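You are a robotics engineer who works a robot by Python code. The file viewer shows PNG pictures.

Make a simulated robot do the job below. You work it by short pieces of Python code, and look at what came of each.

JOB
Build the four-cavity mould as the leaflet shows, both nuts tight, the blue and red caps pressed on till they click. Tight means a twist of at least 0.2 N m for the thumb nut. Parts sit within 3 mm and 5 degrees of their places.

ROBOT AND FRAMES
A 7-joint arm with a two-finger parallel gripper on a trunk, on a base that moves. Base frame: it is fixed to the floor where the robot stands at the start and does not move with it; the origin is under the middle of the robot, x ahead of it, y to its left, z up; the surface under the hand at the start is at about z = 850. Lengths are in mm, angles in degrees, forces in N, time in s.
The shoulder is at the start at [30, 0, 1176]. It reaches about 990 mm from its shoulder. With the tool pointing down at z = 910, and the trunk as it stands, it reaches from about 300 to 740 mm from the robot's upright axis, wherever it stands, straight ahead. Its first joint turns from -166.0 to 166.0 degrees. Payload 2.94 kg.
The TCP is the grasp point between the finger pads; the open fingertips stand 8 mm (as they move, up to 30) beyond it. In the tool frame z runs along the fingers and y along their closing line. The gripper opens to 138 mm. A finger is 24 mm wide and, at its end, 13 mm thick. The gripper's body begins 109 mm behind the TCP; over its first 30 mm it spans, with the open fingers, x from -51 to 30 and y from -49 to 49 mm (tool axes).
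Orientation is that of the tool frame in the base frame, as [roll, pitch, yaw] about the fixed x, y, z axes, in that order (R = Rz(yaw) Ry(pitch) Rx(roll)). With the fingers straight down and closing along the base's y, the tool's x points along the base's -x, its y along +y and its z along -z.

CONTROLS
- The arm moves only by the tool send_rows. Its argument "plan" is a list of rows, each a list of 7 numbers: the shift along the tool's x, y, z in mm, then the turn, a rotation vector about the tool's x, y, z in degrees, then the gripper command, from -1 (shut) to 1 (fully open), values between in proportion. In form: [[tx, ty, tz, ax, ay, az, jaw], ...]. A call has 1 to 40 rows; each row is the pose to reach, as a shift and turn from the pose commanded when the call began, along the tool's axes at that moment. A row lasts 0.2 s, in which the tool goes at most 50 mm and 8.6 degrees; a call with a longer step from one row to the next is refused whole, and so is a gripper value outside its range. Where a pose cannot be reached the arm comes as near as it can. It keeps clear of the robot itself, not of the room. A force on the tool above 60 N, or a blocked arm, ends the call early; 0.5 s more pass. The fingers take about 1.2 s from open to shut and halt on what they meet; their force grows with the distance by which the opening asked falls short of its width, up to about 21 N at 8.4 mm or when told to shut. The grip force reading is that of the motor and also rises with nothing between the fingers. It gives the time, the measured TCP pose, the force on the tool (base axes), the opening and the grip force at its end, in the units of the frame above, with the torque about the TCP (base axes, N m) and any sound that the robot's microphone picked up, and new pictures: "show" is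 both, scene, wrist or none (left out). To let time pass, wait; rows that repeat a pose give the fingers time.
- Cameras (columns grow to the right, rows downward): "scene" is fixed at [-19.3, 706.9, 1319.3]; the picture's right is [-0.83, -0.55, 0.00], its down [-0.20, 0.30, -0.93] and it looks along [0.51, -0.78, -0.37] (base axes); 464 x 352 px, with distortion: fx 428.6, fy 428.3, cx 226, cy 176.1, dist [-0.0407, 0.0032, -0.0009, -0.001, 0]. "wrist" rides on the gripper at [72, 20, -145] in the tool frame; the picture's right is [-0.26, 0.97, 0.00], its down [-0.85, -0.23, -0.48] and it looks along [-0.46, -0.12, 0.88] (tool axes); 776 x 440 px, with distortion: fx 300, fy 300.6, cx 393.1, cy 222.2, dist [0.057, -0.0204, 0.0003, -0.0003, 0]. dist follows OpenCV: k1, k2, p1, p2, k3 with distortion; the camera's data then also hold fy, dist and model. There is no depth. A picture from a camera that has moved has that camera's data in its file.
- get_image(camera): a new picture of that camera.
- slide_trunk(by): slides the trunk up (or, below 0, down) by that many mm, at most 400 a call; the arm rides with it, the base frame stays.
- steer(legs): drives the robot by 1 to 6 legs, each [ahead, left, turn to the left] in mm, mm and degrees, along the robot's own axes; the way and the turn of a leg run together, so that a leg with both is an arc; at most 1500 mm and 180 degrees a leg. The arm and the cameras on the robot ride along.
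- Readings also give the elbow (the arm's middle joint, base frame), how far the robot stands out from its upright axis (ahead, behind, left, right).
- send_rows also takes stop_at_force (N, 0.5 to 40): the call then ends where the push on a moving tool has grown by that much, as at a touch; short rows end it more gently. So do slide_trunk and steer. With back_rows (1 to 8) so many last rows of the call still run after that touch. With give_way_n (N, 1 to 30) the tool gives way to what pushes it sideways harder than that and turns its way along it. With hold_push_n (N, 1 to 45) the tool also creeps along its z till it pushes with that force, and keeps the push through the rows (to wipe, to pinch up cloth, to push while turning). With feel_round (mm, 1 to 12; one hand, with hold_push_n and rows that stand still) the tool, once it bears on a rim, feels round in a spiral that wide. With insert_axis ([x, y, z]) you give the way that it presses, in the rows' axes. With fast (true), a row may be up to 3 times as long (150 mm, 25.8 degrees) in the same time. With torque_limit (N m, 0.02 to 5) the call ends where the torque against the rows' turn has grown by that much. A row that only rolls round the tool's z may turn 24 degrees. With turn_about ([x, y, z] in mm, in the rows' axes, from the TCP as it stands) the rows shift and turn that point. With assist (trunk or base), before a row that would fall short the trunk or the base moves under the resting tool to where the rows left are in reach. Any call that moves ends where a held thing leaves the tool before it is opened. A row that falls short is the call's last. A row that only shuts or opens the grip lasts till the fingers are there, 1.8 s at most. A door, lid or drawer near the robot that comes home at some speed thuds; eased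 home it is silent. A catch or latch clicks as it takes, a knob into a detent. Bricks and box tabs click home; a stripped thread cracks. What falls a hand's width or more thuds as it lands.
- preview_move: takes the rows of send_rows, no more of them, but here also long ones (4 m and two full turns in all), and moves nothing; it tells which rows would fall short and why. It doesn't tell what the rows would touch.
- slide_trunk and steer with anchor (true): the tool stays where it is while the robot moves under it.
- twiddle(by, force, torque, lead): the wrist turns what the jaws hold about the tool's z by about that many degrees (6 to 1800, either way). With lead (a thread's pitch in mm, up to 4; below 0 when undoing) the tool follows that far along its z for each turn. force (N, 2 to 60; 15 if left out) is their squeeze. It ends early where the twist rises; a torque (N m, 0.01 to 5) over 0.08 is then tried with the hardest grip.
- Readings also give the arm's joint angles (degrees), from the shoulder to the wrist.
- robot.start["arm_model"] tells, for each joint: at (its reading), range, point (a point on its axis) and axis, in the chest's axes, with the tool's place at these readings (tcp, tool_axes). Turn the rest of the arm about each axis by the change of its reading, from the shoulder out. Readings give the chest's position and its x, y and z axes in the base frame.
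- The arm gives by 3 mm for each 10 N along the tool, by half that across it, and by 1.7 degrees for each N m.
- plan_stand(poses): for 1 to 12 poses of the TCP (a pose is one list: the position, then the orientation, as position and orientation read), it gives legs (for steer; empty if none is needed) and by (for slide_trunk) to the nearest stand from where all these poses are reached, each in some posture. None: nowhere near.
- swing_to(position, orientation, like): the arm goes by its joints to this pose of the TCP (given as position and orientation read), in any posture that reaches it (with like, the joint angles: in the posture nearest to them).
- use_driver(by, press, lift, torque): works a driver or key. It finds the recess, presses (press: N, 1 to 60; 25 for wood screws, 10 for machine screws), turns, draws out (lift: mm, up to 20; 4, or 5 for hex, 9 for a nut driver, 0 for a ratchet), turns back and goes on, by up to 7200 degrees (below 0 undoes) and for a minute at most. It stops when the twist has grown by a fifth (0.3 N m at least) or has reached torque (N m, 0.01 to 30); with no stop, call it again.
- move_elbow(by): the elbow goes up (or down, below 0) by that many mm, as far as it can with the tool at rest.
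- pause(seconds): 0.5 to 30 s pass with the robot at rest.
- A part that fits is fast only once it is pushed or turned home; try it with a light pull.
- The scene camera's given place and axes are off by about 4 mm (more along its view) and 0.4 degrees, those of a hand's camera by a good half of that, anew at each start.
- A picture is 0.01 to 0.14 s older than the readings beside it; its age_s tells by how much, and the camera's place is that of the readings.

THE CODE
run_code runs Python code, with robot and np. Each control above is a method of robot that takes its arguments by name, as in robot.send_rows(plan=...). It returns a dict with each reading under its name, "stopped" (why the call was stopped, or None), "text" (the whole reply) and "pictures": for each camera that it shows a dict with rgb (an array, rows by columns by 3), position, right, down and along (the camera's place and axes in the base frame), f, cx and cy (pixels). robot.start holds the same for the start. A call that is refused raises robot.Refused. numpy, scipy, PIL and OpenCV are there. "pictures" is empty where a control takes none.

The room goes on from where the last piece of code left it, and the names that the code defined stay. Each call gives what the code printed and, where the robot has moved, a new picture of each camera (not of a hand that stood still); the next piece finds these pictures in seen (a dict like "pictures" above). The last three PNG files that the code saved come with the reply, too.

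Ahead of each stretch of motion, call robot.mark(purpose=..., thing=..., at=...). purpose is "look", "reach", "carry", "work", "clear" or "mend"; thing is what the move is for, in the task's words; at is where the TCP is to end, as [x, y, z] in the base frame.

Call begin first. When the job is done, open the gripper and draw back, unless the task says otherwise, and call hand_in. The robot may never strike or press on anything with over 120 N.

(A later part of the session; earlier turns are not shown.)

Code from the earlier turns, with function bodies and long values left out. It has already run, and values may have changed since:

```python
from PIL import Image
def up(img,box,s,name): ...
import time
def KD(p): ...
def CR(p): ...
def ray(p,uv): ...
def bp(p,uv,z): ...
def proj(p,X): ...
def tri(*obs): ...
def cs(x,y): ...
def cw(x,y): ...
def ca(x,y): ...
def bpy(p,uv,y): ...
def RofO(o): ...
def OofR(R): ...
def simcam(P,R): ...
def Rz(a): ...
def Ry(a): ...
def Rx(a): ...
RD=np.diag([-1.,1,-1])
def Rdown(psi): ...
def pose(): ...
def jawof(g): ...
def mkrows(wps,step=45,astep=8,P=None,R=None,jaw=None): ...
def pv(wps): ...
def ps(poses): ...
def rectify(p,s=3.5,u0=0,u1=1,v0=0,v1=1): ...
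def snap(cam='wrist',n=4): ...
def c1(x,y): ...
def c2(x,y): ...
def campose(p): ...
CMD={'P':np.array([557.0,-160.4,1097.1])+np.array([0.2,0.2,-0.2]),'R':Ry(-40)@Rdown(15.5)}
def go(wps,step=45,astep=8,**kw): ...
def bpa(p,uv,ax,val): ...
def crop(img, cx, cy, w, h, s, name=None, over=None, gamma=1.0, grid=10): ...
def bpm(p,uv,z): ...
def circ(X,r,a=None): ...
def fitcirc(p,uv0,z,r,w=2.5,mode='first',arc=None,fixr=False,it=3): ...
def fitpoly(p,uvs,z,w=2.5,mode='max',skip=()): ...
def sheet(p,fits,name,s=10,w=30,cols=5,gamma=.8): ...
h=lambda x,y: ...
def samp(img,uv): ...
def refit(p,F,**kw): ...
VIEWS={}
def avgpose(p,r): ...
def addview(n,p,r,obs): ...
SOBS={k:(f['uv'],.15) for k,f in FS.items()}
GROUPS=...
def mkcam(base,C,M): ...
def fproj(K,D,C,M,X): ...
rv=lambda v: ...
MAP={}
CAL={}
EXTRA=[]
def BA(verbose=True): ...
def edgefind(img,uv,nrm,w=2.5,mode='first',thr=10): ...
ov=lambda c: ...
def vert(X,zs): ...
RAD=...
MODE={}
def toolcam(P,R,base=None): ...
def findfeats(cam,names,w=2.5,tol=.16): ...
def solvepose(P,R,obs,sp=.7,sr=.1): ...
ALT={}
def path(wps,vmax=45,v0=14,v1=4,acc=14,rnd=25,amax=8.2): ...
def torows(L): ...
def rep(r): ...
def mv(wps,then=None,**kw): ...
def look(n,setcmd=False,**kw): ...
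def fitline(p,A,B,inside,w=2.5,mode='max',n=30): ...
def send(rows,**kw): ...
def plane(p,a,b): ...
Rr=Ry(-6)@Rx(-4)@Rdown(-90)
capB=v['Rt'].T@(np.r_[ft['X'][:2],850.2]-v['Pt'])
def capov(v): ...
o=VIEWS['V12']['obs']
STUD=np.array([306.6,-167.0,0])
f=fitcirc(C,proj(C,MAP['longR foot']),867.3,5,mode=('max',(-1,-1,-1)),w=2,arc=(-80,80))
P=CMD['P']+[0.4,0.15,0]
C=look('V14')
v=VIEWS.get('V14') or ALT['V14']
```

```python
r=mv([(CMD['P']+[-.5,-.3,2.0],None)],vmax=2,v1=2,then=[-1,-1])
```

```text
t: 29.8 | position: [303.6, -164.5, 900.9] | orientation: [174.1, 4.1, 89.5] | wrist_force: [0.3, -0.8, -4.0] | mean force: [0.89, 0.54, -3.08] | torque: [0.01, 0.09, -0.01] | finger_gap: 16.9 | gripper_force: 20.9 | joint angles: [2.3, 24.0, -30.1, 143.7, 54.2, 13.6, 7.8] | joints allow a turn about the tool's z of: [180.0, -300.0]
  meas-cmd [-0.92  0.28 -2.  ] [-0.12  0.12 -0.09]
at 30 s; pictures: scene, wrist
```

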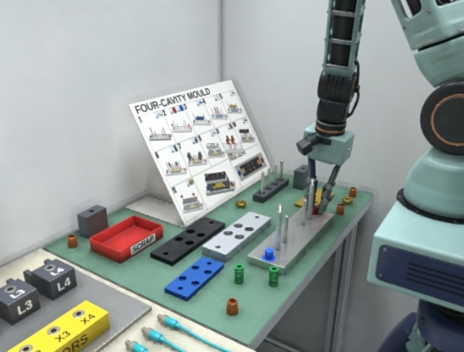

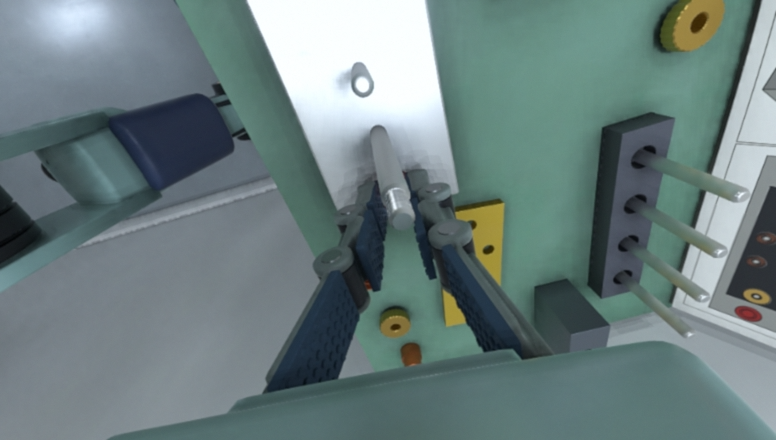

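```python
for n in ('V13','V14'):
    if n in VIEWS: ALT[n]=VIEWS.pop(n)
def platepose(a,b):
    c=(MAP[a]+MAP[b])/2; d=MAP[a]-MAP[b]; return c,np.degrees(np.arctan2(-d[0],d[1]))
BC,BY=platepose('longL top','longR top'); print(BC,BY)
c,yw=platepose('bL','bR'); print(c,yw)
Rg=Rdown(-90+yw); G=np.r_[c[:2],882.0]
robot.mark(purpose='clear',thing='red cap',at=[310,-168,960])
r=send([[0,0,0.5,0,0,0,jawof(27)]])
robot.mark(purpose='reach',thing='blue plate',at=list(map(float,G)))
r=mv([((310,-168,990),None),((385,-130,1020),Rg,jawof(40)),(G+[0,-15,110],Rg,jawof(64)),(G+[0,0,28],Rg)],rnd=22)
C=look('V15')
s,_=snap('scene',4); crop(s['rgb'],295,225,110,100,10,'a.png')
```

```text
[306.4  -51.32 966.9 ] 0.09091727075244942
[396.21 181.24 859.93] 2.096539029578079
t: 30.7 | position: [303.4, -164.7, 903.1] | orientation: [174.2, 4.1, 89.5] | wrist_force: [0.7, -0.3, -1.1] | torque: [-0.01, 0.0, 0.02] | finger_gap: 26.4 | gripper_force: 0.0 | joint angles: [2.1, 23.9, -30.5, 143.7, 53.9, 13.8, 8.1] | joints allow a turn about the tool's z of: [180.0, -300.0]
  meas-cmd [-1.17  0.12  0.69] [-0.12  0.21 -0.1 ]
t: 34.3 | position: [395.0, 181.0, 912.3] | orientation: [-179.9, 0.2, 92.1] | wrist_force: [0.1, -0.6, 0.2] | torque: [0.01, -0.01, 0.02] | finger_gap: 64.1 | gripper_force: 0.1 | joint angles: [-59.8, 36.6, -40.0, 121.0, 40.0, 36.4, 79.8] | joints allow a turn about the tool's z of: [110.0, -340.0]
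  meas-cmd [-1.21 -0.24  2.3 ] [-0.2   0.09  0.  ]
V15 feats ['bL', 'bR', 'b1', 'b2', 'b3', 'b4', 'kL', 'gL', 'g1', 'g2'] | corr [ 0.51  0.01 -0.3   0.    0.   -0.04] rms 0.2
   real [395.6  180.56 911.65] [-179.89    0.12   92.02] real-cmd [-0.61 -0.68  1.65] [-0.13  0.1  -0.07]
at 34 s; pictures: scene, wrist, a.png
```

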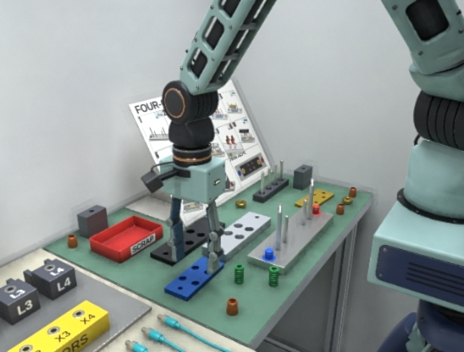

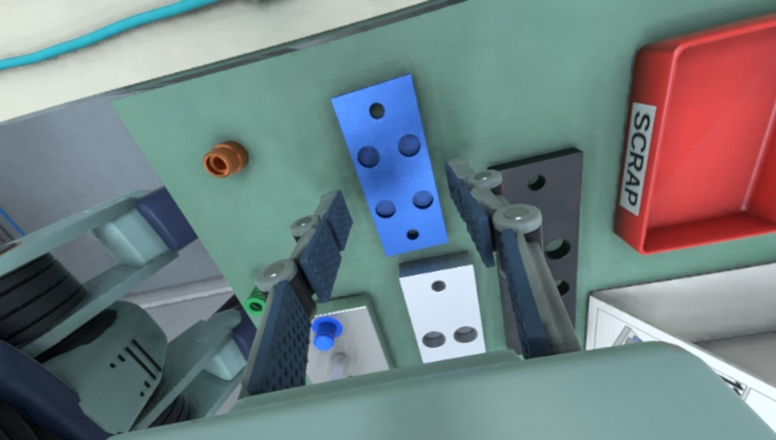

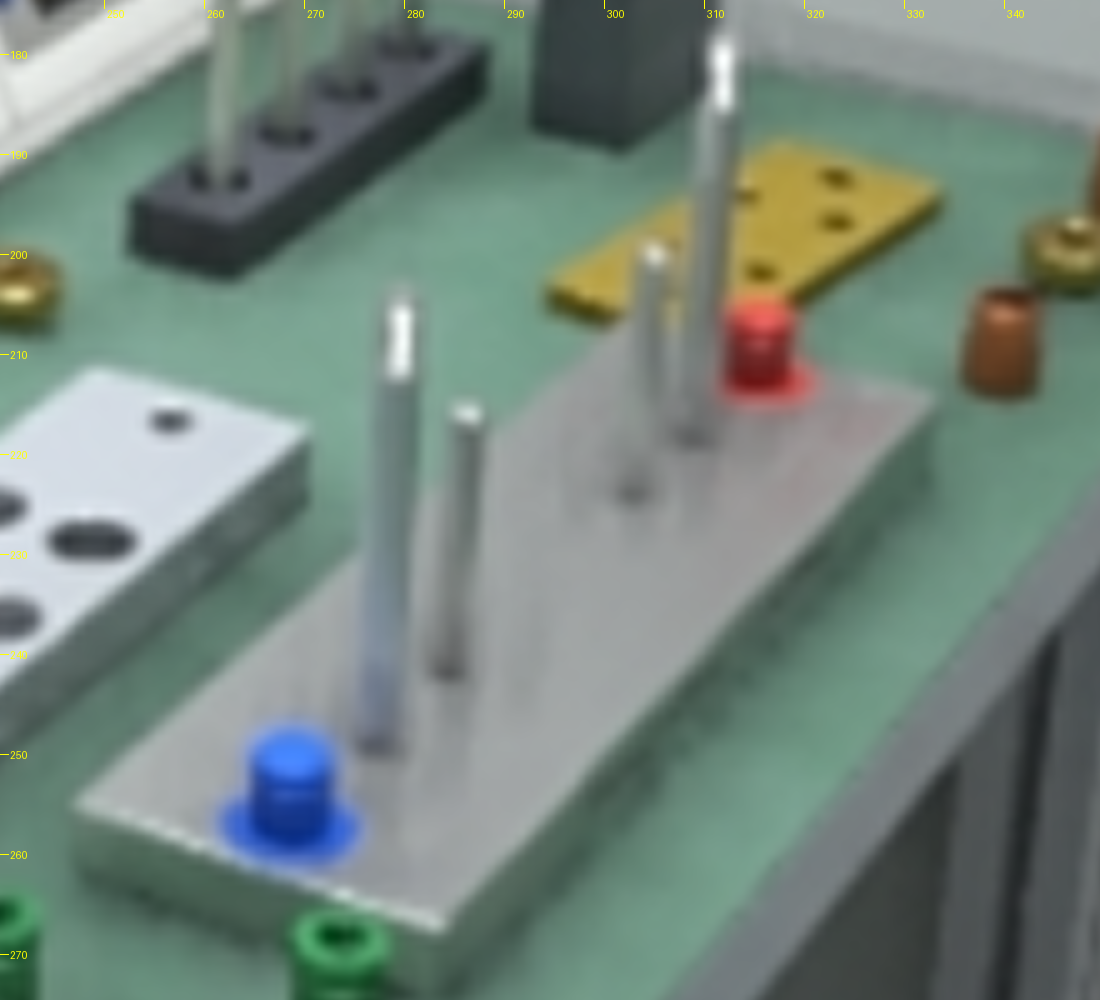

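```python
r=mv([(np.r_[G[:2],881.6],Rg)],vmax=14,then=[-1])
BLUE=['bL','bR','b1','b2','b3','b4']
for k in BLUE: RAD[k+'_']=RAD[k]
def others(ex): return [k for k in RAD if k not in ex and k in MAP]
C=look('V16',names=others(BLUE)); v=VIEWS['V16']
F=findfeats(C,BLUE,w=3); sheet(v['p'],F,'a.png',w=44,s=6,cols=6)
HB={k:v['Rt'].T@(f['X']-v['Pt']) for k,f in F.items()}; print(HB)
```

```text
t: 36.2 | position: [395.9, 182.7, 881.9] | orientation: [-179.9, 0.2, 92.2] | wrist_force: [-0.4, -0.1, -0.4] | torque: [0.07, -0.05, -0.01] | finger_gap: 49.8 | gripper_force: 20.6 | joint angles: [-56.6, 40.1, -35.8, 120.7, 43.7, 33.0, 76.9] | joints allow a turn about the tool's z of: [110.0, -340.0]
  meas-cmd [-0.31  1.46  0.3 ] [-0.2   0.09  0.1 ]
V16 feats ['kL', 'k4', 'gL'] | corr [ 0.06 -0.54 -0.32  0.01 -0.   -0.05] rms 0.26
   real [396.3  181.61 881.53] [-179.93    0.12   92.07] real-cmd [ 0.09  0.36 -0.07] [-0.12  0.06 -0.03]
{'bL': array([45.68,  0.08, 21.5 ]), 'bR': array([-46.31,   0.12,  21.7 ]), 'b1': array([ 19.7 , -13.92,  21.55]), 'b2': array([19.66, 14.09, 21.51]), 'b3': array([-20.31, -13.91,  21.64]), 'b4': array([-20.29,  14.17,  21.61])}
at 36 s; pictures: scene, wrist, a.png
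```

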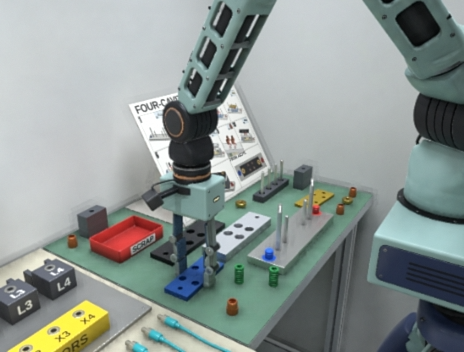

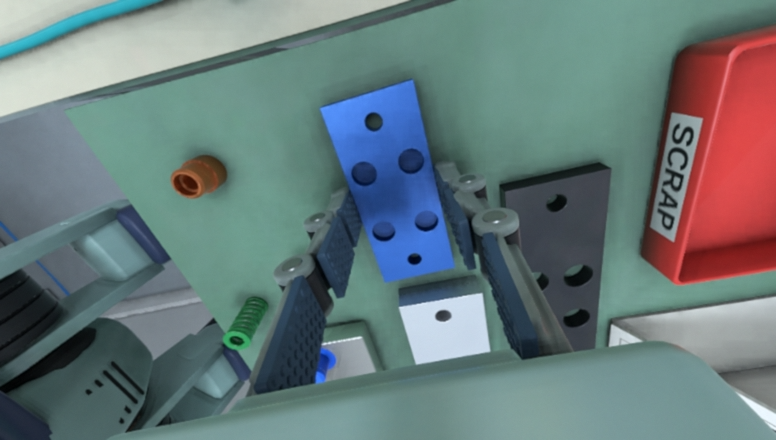

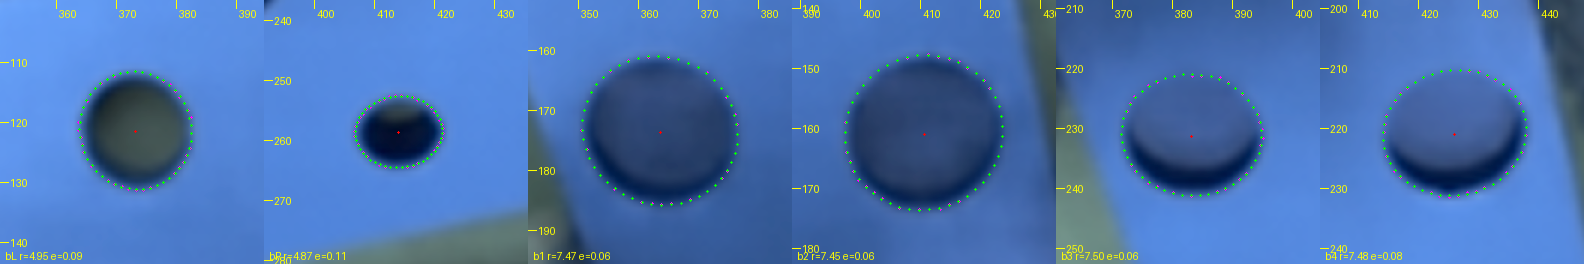

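```python
for k in BLUE: RAD.pop(k+'_')
RAD0=dict(RAD)
for k in BLUE: RAD.pop(k)
def inhand(p,H,rad,mode='first',w=3):
    c=toolcam(np.zeros(3),RD,p); out={}
    for k,X in H.items():
        try:
            f=fitcirc(c,proj(c,RD@X),-X[2],rad[k],w=w,mode=mode); out[k]=RD.T@f['X']
            print('  ',k,out[k],'d',out[k]-X,'r %.2f e %.2f'%(f['r'],f['res']))
        except Exception as e: print(k,'none')
    return out
RA=Rdown(-90+BY); hc=(HB['bL']+HB['bR'])/2
T=np.r_[BC[:2]-(RA@hc)[:2],963.0]
robot.mark(purpose='carry',thing='blue plate',at=[float(T[0]),float(T[1]),898.5])
r=mv([(np.r_[G[:2]+[0,-5],945],None),((365,20,1020),RA),(np.r_[T[:2],1020],RA),(T,RA)],rnd=20)
C=look('V17',show='a.png'); v=VIEWS['V17']
inhand(v['p'],HB,RAD0)
print(v['Pt']+v['Rt']@HB['bL']-MAP['shortL top'],v['Pt']+v['Rt']@HB['bR']-MAP['shortR top'])
crop(C['rgb'],395,170,220,240,5,'c.png',gamma=.8)
```

```text
t: 39.1 | position: [306.9, -52.0, 962.2] | orientation: [179.9, 0.0, 90.2] | wrist_force: [0.0, -0.3, -2.8] | torque: [-0.01, 0.03, 0.04] | finger_gap: 49.8 | gripper_force: 20.6 | joint angles: [-43.6, 15.5, -57.9, 143.5, 26.5, 30.7, 53.3] | joints allow a turn about the tool's z of: [160.0, -250.0]
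  meas-cmd [ 0.59 -0.99 -0.8 ] [ 0.   -0.1   0.11]
V17 feats ['gR', 'g3', 'g4', 'yL', 'y1', 'y2', 'y3', 'y4', 'shortL top', 'nut2'] | corr [-0.75 -0.09 -0.81 -0.03 -0.06  0.14] rms 0.58
   real [306.54 -52.33 961.65] [179.83  -0.03  90.31] real-cmd [ 0.24 -1.32 -1.35] [ 0.03 -0.17  0.22]
   bL [45.61  0.08 21.5 ] d [-0.07 -0.    0.  ] r 4.91 e 0.13
   bR [-46.45   0.09  21.7 ] d [-0.14 -0.03  0.  ] r 4.79 e 0.09
   b1 [ 19.69 -13.9   21.55] d [-0.01  0.01  0.  ] r 7.48 e 0.07
   b2 [19.71 14.1  21.51] d [0.05 0.01 0.  ] r 7.44 e 0.07
   b3 [-20.44 -13.88  21.64] d [-0.13  0.03  0.  ] r 7.40 e 0.08
   b4 [-20.41  14.16  21.61] d [-0.13 -0.01  0.  ] r 7.42 e 0.09
[ 0.12 -1.31 12.4 ] [ 0.49 -1.32 12.18]
at 39 s; pictures: scene, wrist, a.png, c.png
```

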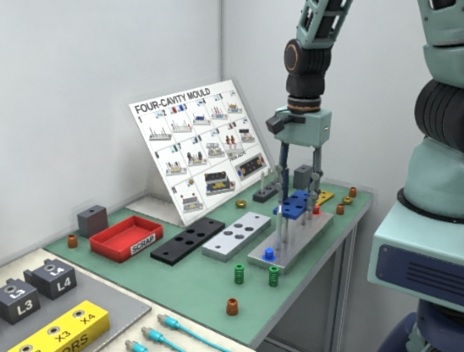

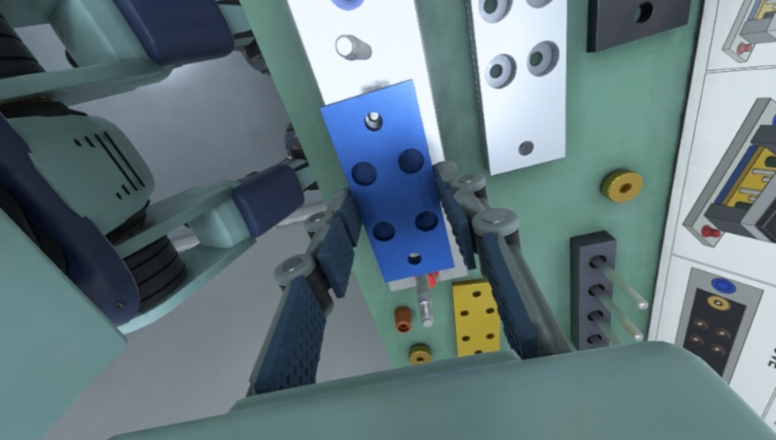

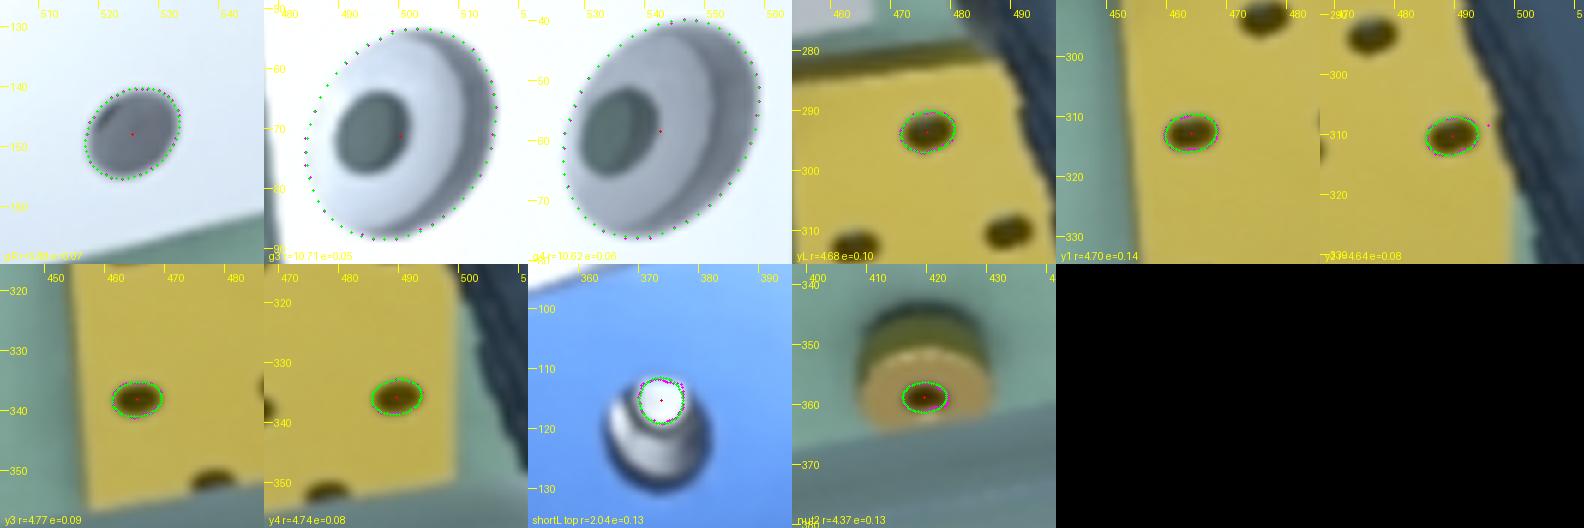

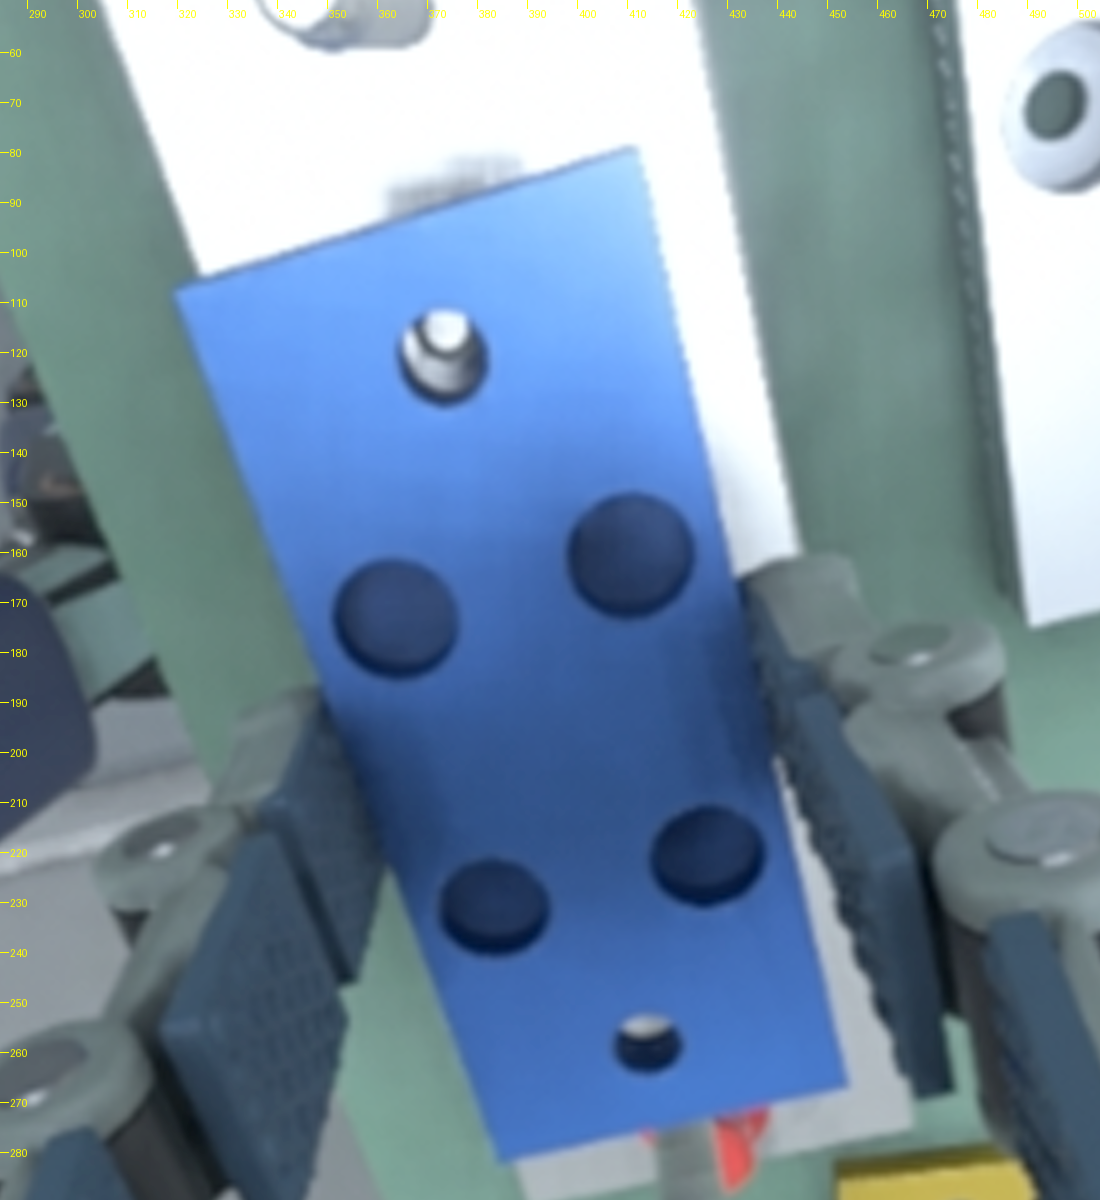

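```python
P=CMD['P']+[-.25,.8,0]
r=mv([(P+[0,0,-2],None,None,2),(P+[0,0,-12],None,None,4),(np.r_[P[:2],902],None,None,5),(np.r_[P[:2],894],None,None,2.5)],vmax=5,rnd=0,stop_at_force=8)
C=look('V18'); v=VIEWS['V18']
inhand(v['p'],{k:HB[k] for k in ('b1','b4')},RAD0)
print(v['Pt']+v['Rt']@hc)
```

```text
t: 42.9 | position: [305.6, -50.6, 900.6] | orientation: [-180.0, 0.0, 90.2] | wrist_force: [0.5, 0.4, -0.2] | torque: [-0.03, 0.02, 0.01] | finger_gap: 49.8 | gripper_force: 20.8 | joint angles: [-24.5, 25.5, -37.4, 144.6, 47.2, 20.9, 34.4] | joints allow a turn about the tool's z of: [160.0, -320.0] | stopped in row 17: the force on the tool changed by as much as was asked; the commanded pose now lies on the row's line, as far along as the tool got
  meas-cmd [-0.46 -0.39 -0.01] [0.   0.   0.11]
V18 feats ['gR', 'g3', 'g4', 'yL', 'shortL top'] | corr [ 0.26  0.41 -0.96  0.1   0.01  0.08] rms 0.53
   real [305.67 -51.13 899.55] [179.99  -0.09  90.23] real-cmd [-0.39 -0.92 -1.06] [ 0.09 -0.01  0.13]
   b1 [ 19.69 -13.89  21.55] d [-0.01  0.03  0.  ] r 7.47 e 0.08
   b4 [-20.39  14.16  21.61] d [-0.1  -0.01  0.  ] r 7.43 e 0.09
[305.77 -51.41 877.95]
at 43 s; pictures: scene, wrist
```

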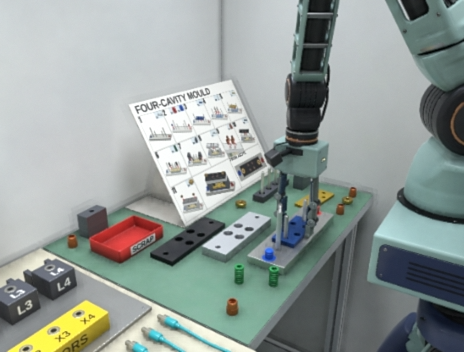

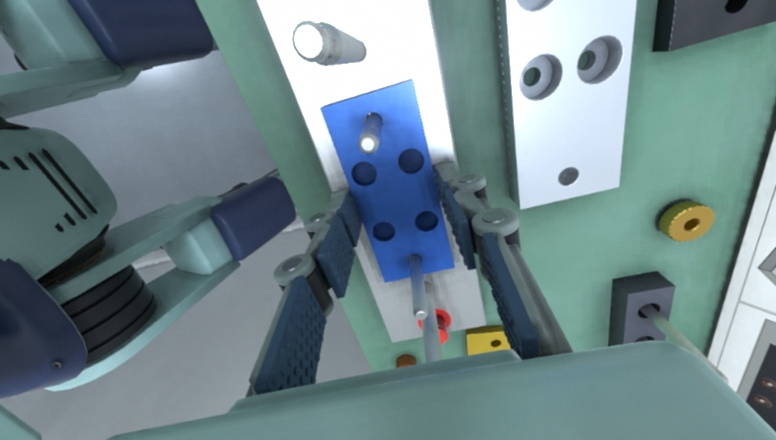

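```python
v=VIEWS['V18']
for k in BLUE: MAP['p'+k]=v['Pt']+v['Rt']@HB[k]; RAD['p'+k]=RAD0[k]
RAD.pop('pbL'); RAD.pop('pbR')
for k in ('b1','b2','b3','b4'): VIEWS['V18']['obs']['p'+k]=(proj(C,MAP['p'+k]),.3)
GROUPS['zpb']=['pb1','pb2','pb3','pb4']
f=fitcirc(C,proj(C,MAP['longL top']),966.9,3,mode=('max',(1,1,1)),w=3); print(f['X'],f['r'],f['res']); VIEWS['V18']['obs']['longL top']=(f['uv'],.3)
f=fitcirc(C,proj(C,MAP['nut1']),862.8,4.4,mode=('max',(-1,-1,-1)),w=3); print(f['X'],f['r'],f['res']); VIEWS['V18']['obs']['nut1']=(f['uv'],.3); RAD['nut1']=4.4; MODE['nut1']=MODE['nut2']
ALT['V16']=VIEWS.pop('V16')
robot.mark(purpose='clear',thing='blue plate',at=[310,-52,1000])
r=send([[0,0,0,0,0,0,jawof(60)]])
G=np.r_[MAP['pin1'][:2],937.5]
robot.mark(purpose='reach',thing='ejector pin 1',at=list(map(float,G)))
r=mv([((312,-52,1012),None),(G+[-40,25,75],Rdown(-10),jawof(22)),(G+[0,0,50],Rdown(0)),(G,Rdown(0),None,14)],rnd=18)
C=look('V19',show='a.png')
crop(C['rgb'],395,180,160,130,8,'c.png',gamma=.8,over=[(proj(C,circ(MAP['pin1'],2.3)),(255,0,0))])
```

```text
[306.39  27.54 966.9 ] 3.013785850034837 0.0702952689830946
[ 488.55 -127.94  862.8 ] 4.587531991585925 0.2246996267131296
t: 43.5 | position: [305.6, -50.7, 900.6] | orientation: [-180.0, 0.0, 90.2] | wrist_force: [0.2, 0.1, 0.3] | mean force: [0.28, -0.31, 0.56] | torque: [-0.03, 0.0, -0.02] | finger_gap: 59.5 | gripper_force: 0.0 | joint angles: [-24.5, 25.6, -37.4, 144.6, 47.2, 20.9, 34.5] | joints allow a turn about the tool's z of: [160.0, -320.0]
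  meas-cmd [-0.46 -0.49 -0.01] [0.   0.   0.11]
t: 48.0 | position: [466.7, -197.1, 939.3] | orientation: [-179.9, 0.0, 179.9] | wrist_force: [0.0, 0.6, -0.3] | torque: [0.0, -0.03, 0.0] | finger_gap: 21.9 | gripper_force: 0.1 | joint angles: [0.2, 37.7, -31.0, 106.4, 27.2, 43.5, -46.0] | joints allow a turn about the tool's z of: [250.0, -200.0]
  meas-cmd [-0.04  0.06  1.8 ] [-0.1  0.  -0.1]
V19 feats ['kR', 'gR', 'yR', 'y2', 'y4', 'blkR', 'nut1'] | corr [-0.99  0.   -0.28  0.01  0.03  0.1 ] rms 0.82
   real [ 465.58 -197.35  937.98] [179.97  -0.12 179.95] real-cmd [-1.16 -0.19  0.48] [ 0.03  0.12 -0.05]
at 48 s; pictures: scene, wrist, a.png, c.png
```

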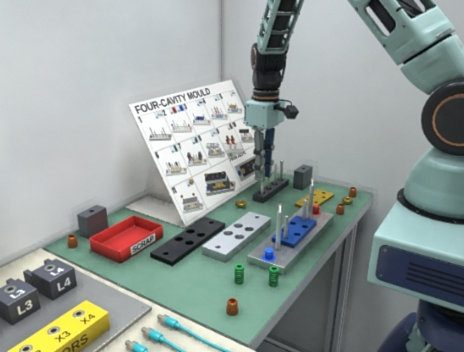

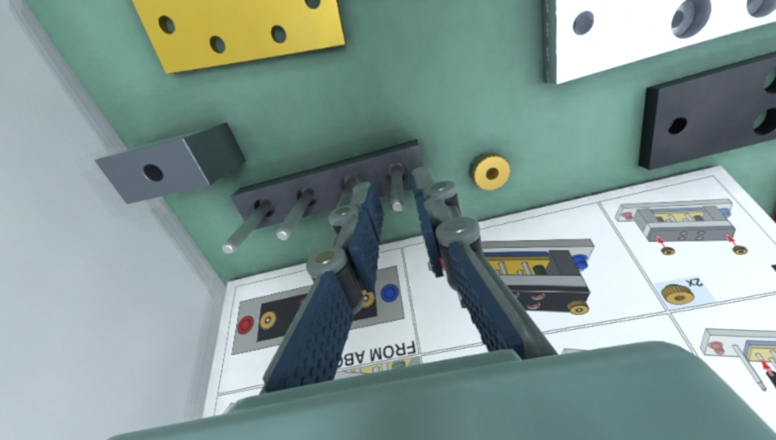

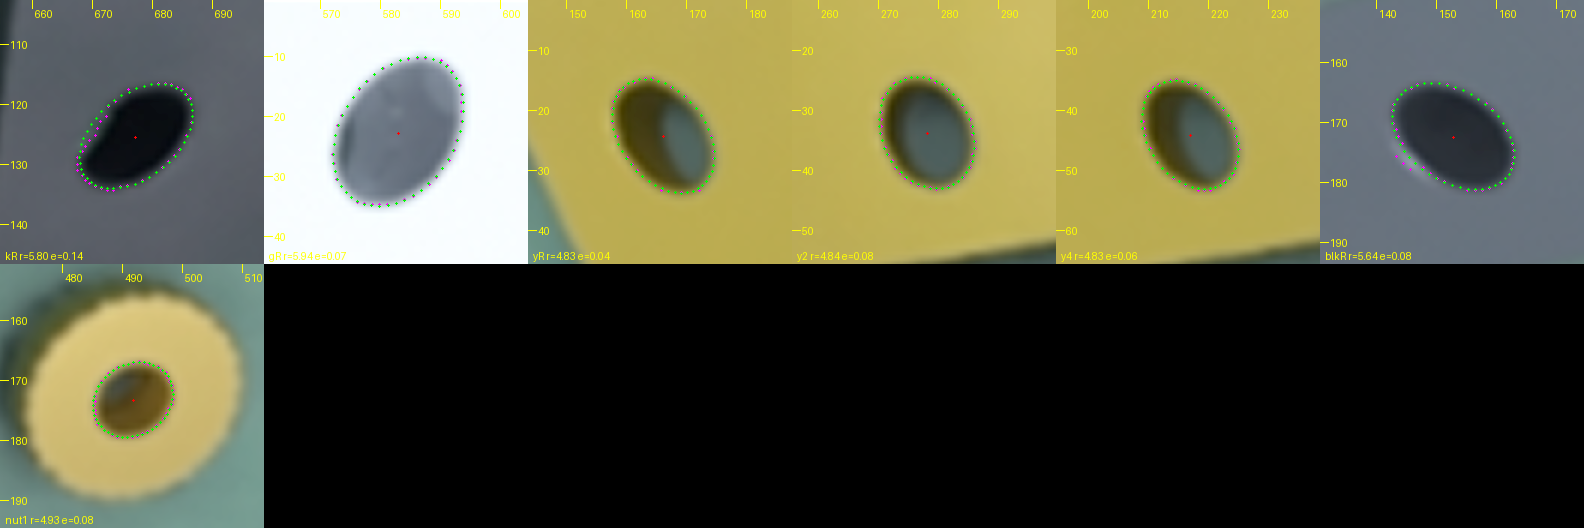

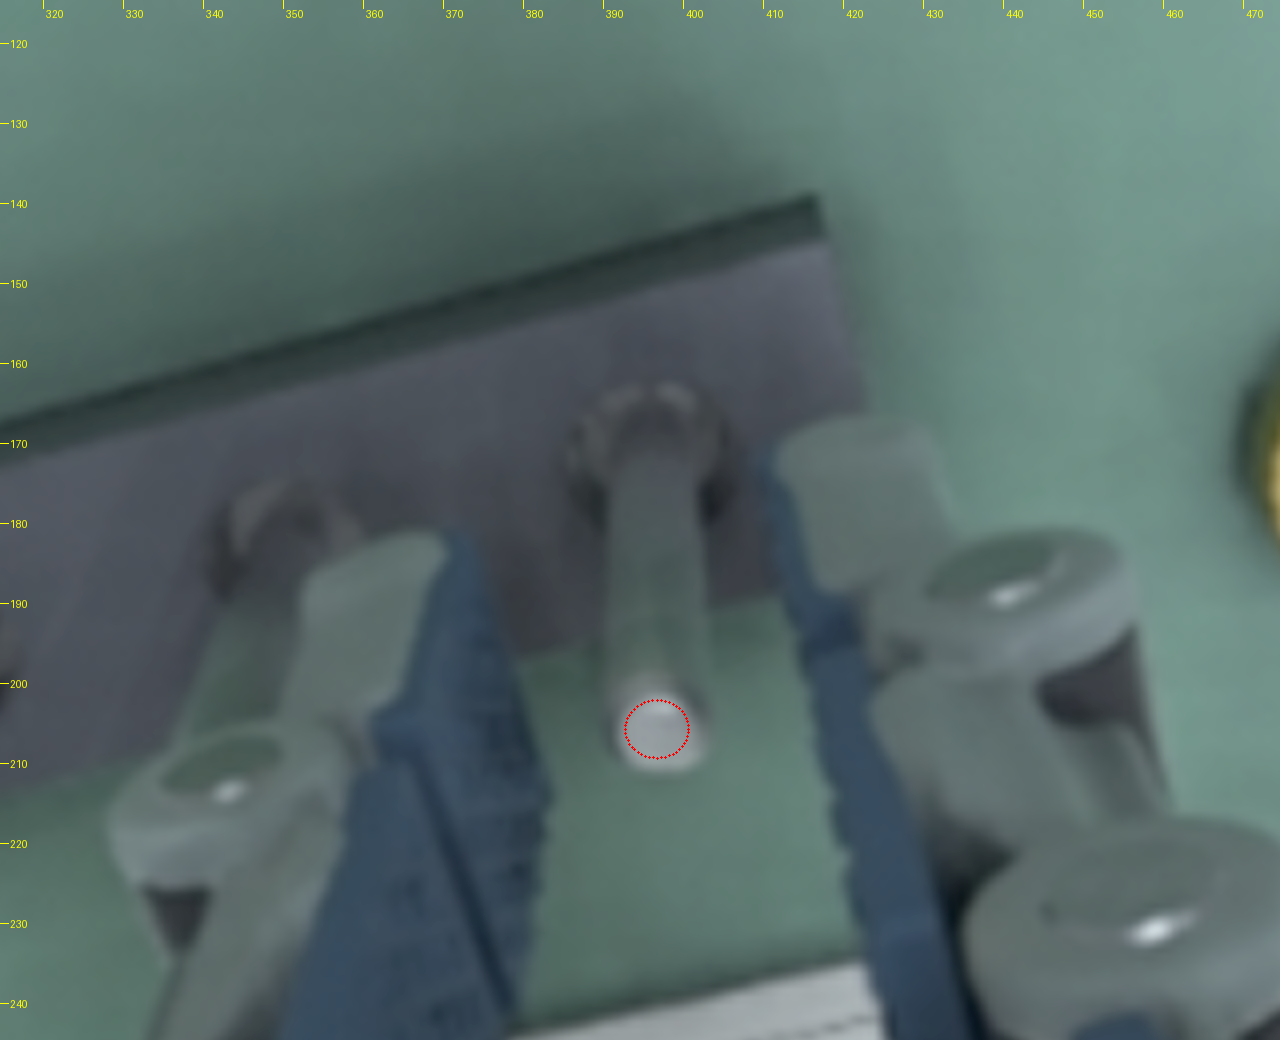

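```python
RAD['nut1']=4.9; RAD['nut2']=4.7
r=send([[0,0,0,0,0,0,-1]])
C=look('V20'); vg=VIEWS['V20']
a=crop(C['rgb'],395,190,60,80,10,gamma=.7)
print({k:MAP[k] for k in ('pb1','pb2','pb3','pb4')})
if 5<r['finger_gap']<10:
    T=np.r_[MAP['pb3'][:2],968.]
    robot.mark(purpose='carry',thing='ejector pin 1',at=[float(T[0]),float(T[1]),956.])
    P=CMD['P']
    r=mv([(P+[0,0,22],None,None,12),(P+[0,0,50],None),((385,-75,985),None),(T+[8,0,14],None),(T,None)],rnd=12)
    C=look('V21',show='a.png')
    b=crop(C['rgb'],395,180,60,80,10,gamma=.7); Image.fromarray(np.hstack([a,b])).save('c.png')
```

```text
t: 48.5 | position: [466.8, -197.1, 938.9] | orientation: [-179.9, 0.1, 179.9] | wrist_force: [-0.3, -0.5, -0.1] | mean force: [-0.04, 0.26, 0.29] | torque: [-0.01, -0.03, 0.04] | finger_gap: 8.2 | gripper_force: 21.0 | joint angles: [0.2, 37.7, -31.0, 106.5, 27.2, 43.4, -46.0] | joints allow a turn about the tool's z of: [250.0, -200.0]
  meas-cmd [0.06 0.06 1.4 ] [-0.1 -0.1 -0.1]
V20 feats ['kR', 'gR', 'yR', 'y2', 'y4', 'blkR', 'nut1'] | corr [-1.02 -0.05 -0.24 -0.02  0.04  0.1 ] rms 0.88
   real [ 465.62 -197.41  937.68] [180.    -0.08 179.94] real-cmd [-1.12 -0.25  0.18] [ 0.    0.08 -0.06]
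{'pb1': array([291.68, -31.45, 878.03]), 'pb2': array([319.68, -31.38, 878.07]), 'pb3': array([291.84, -71.46, 877.88]), 'pb4': array([319.92, -71.33, 877.91])}
t: 51.2 | position: [293.2, -72.0, 967.7] | orientation: [-179.9, 0.0, 179.9] | wrist_force: [-0.1, -0.2, -0.2] | torque: [0.01, 0.01, 0.01] | finger_gap: 8.2 | gripper_force: 21.0 | joint angles: [-23.4, 8.7, -40.4, 144.7, 11.6, 29.2, -26.7] | joints allow a turn about the tool's z of: [250.0, -150.0]
  meas-cmd [ 1.36 -0.54 -0.3 ] [-0.1  0.  -0.1]
V21 feats ['kL', 'k1', 'k2', 'k3', 'k4', 'gL', 'g1', 'g2', 'g3', 'g4', 'yL', 'yR', 'y1', 'y2', 'y3', 'y4', 'blkR', 'shortL top', 'pb1', 'pb2'] | corr [-0.59 -0.09 -0.96  0.1  -0.    0.  ] rms 0.36
   real [292.98 -72.72 966.85] [179.96  -0.02 179.9 ] real-cmd [ 1.14 -1.26 -1.15] [ 0.04  0.02 -0.1 ]
at 51 s; pictures: scene, wrist, a.png, c.png
```

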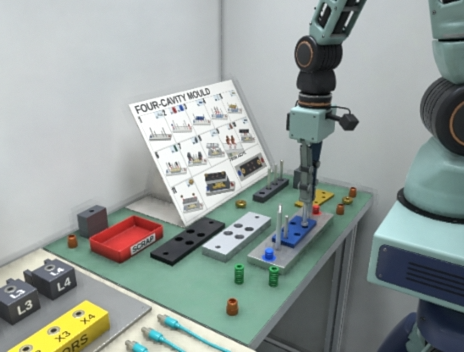

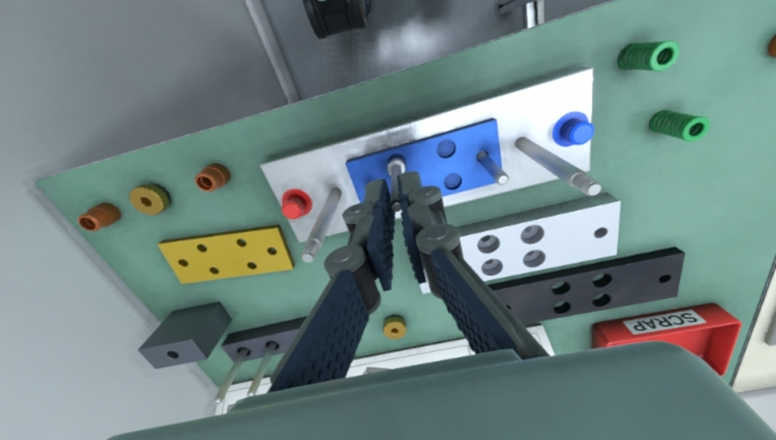

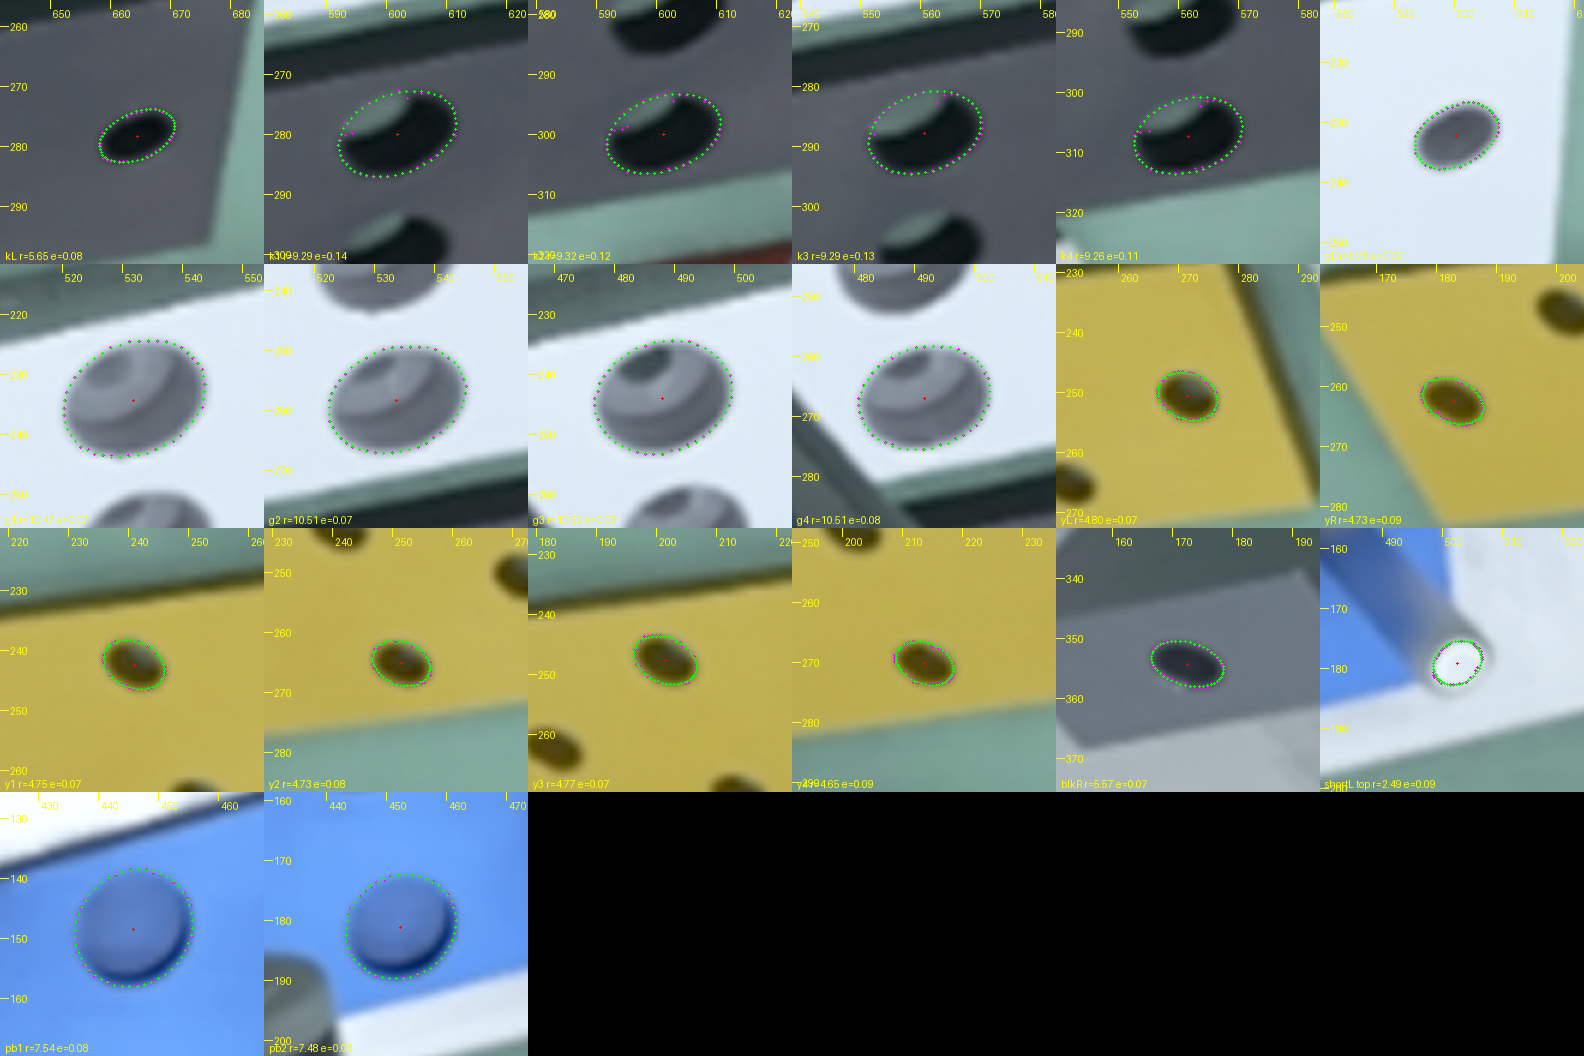

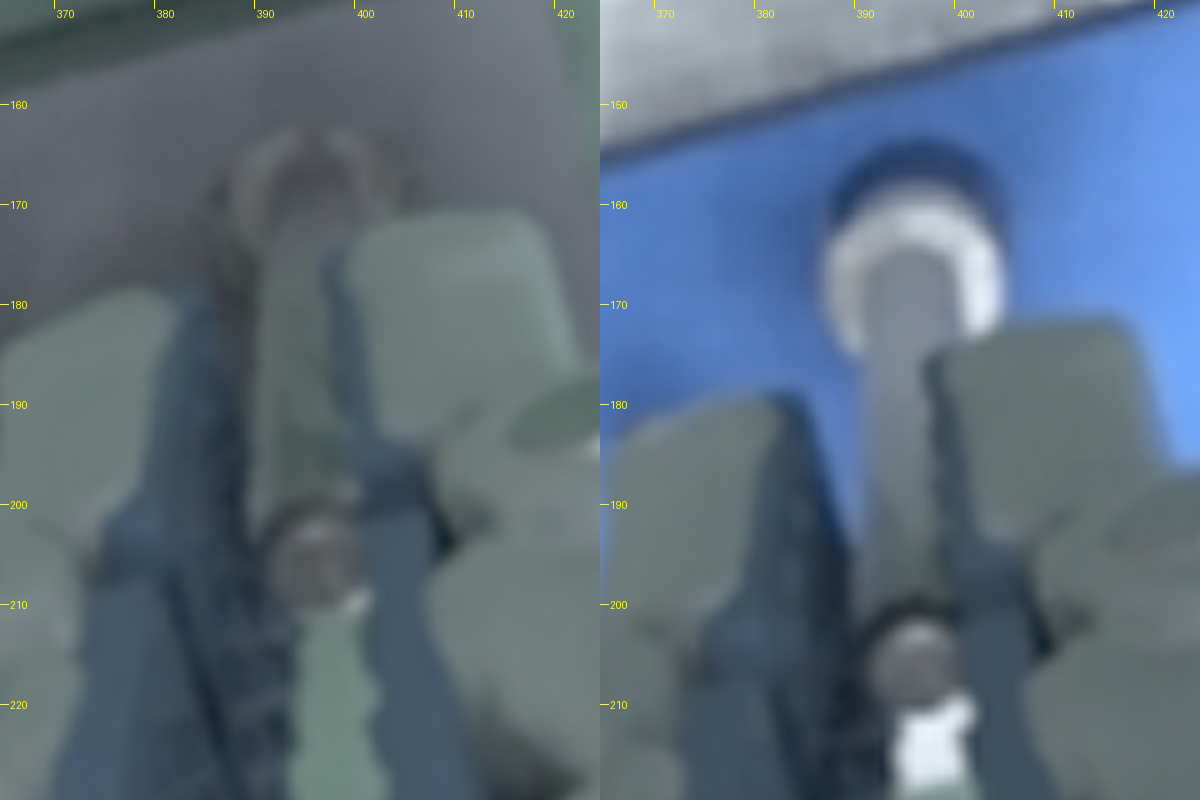

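```python
ALT['V20']=VIEWS.pop('V20')
t=time.time(); BA(False); print(time.time()-t,CAL['he']); v=VIEWS['V21']; C=v['cam']; CS=CAL['scene']
print({k:MAP[k] for k in ('pb1','pb2','pb3','pb4','pin1','pin2','pin3','pin4','nut1','nut2','yL','yR')},v['Pt'])
print('pin top in tool',VIEWS['V19']['Rt'].T@(MAP['pin1']-VIEWS['V19']['Pt']))
for z in (886,889,892):
    f=fitcirc(C,(396,168.3),z,6.5,mode=('max',(1,1,0)),w=1.5,arc=(-110,110)); print(z,f['X'],f['r'],f['res'],v['Rt'].T@(f['X']-v['Pt']))
s,_=snap('scene',8)
crop(s['rgb'],303,212,44,60,20,'a.png',over=[(proj(CS,[[294,-72.6,z] for z in (880,885,890,895)]),(255,0,0))])
```

```text
9.457590103149414 [-1.08 -1.79 -0.01  0.04  0.14  0.36]
{'pb1': array([291.89, -31.42, 878.38]), 'pb2': array([319.86, -31.32, 878.38]), 'pb3': array([292.05, -71.33, 878.38]), 'pb4': array([320.11, -71.2 , 878.38]), 'pin1': array([ 466.78, -197.02,  925.55]), 'pin2': array([ 466.72, -232.96,  925.56]), 'pin3': array([ 466.75, -268.75,  925.56]), 'pin4': array([ 466.32, -304.57,  925.56]), 'nut1': array([ 488.42, -127.56,  863.53]), 'nut2': array([ 272.07, -295.63,  863.53]), 'yL': array([ 352.46, -217.94,  857.89]), 'yR': array([ 341.41, -309.27,  857.87])} [293.23 -72.71 967.19]
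pin top in tool [-0.94  0.39 12.82]
886 [294.36 -72.62 886.  ] 6.616581632231413 0.09007355371968676 [-1.17  0.09 81.19]
889 [293.41 -72.38 889.  ] 6.528846117851052 0.09007133838129429 [-0.22  0.33 78.19]
892 [292.45 -72.13 892.  ] 6.441110995671238 0.09006930463520885 [ 0.74  0.57 75.19]
at 51 s; pictures: a.png
```

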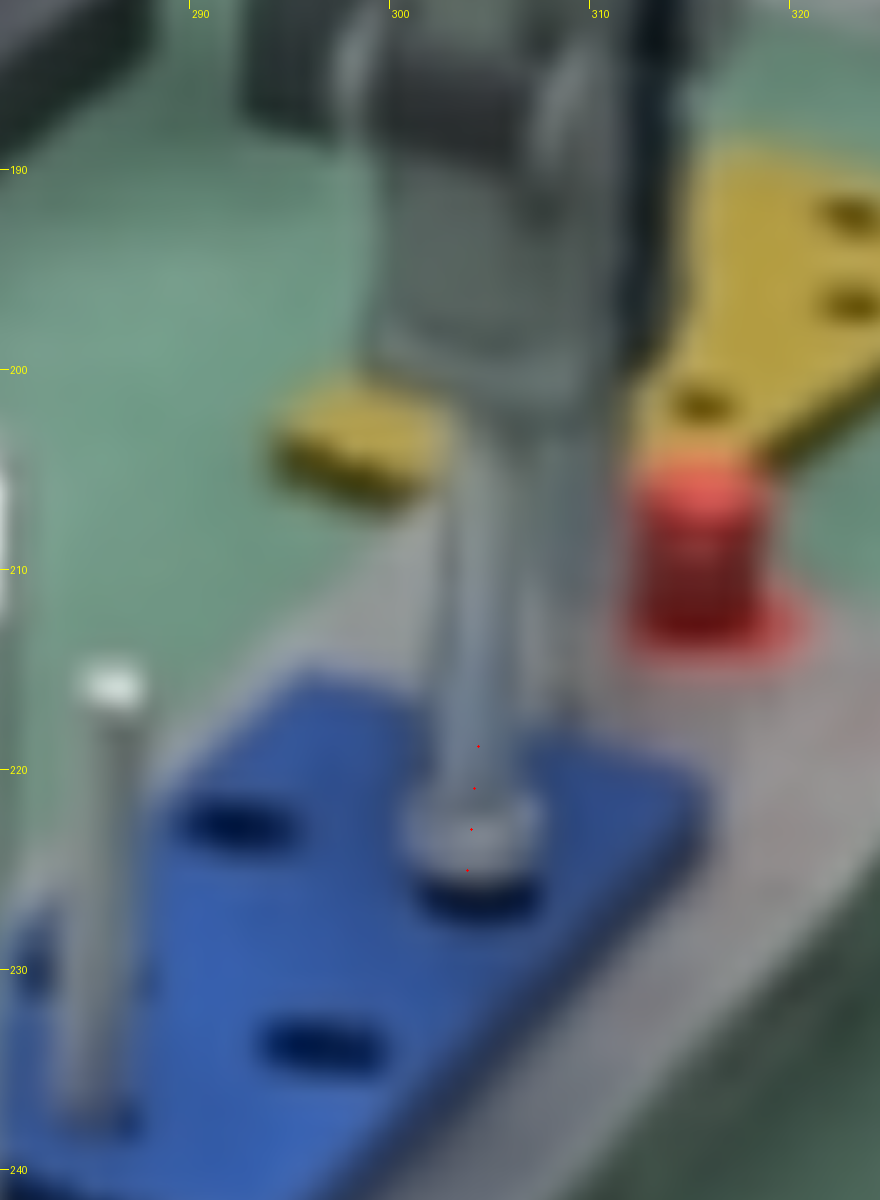

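```python
HEAD=np.array([-0.9,0.17,80.3])
def headpos(n):
    v=VIEWS.get(n) or ALT[n]; c=v['cam']; X=v['Pt']+v['Rt']@HEAD
    f=fitcirc(c,proj(c,X),X[2],6.6,mode=('max',(1,1,0)),w=2,arc=(-110,110)); print('  head',f['X'],'r %.2f e %.2f'%(f['r'],f['res']),'tool',v['Rt'].T@(f['X']-v['Pt'])); return f['X']
RAD.pop('pb3')
r=mv([(CMD['P']+[-1.7,1.1,-3],None)],vmax=2,v1=1.5)
C=look('V22'); X=headpos('V22'); print(X-MAP['pb3'])
```

```text
t: 52.0 | position: [292.5, -73.3, 963.1] | orientation: [-179.9, 0.0, 180.0] | wrist_force: [0.0, 0.5, -0.4] | torque: [0.04, 0.03, 0.04] | finger_gap: 8.2 | gripper_force: 20.9 | joint angles: [-23.0, 9.3, -39.9, 145.1, 12.5, 28.4, -27.6] | joints allow a turn about the tool's z of: [250.0, -150.0]
  meas-cmd [ 2.36 -2.94 -1.9 ] [-0.1 -0.  -0. ]
V22 feats ['kL', 'k1', 'k3', 'k4', 'gL', 'g1', 'g2', 'g3', 'g4', 'yL', 'yR', 'y1', 'y2', 'y3', 'y4', 'blkR', 'shortL top', 'pb1', 'pb2', 'nut1'] | corr [-0.3   0.88 -0.02  0.03  0.01  0.06] rms 0.34
   real [292.14 -72.17 963.63] [-179.99   -0.04  179.97] real-cmd [ 2.   -1.8  -1.37] [-0.01  0.04 -0.03]
  head [293.03 -72.07 883.33] r 6.63 e 0.10 tool [-0.94  0.11 80.3 ]
[ 0.97 -0.75  4.96]
at 52 s; pictures: scene, wrist
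```

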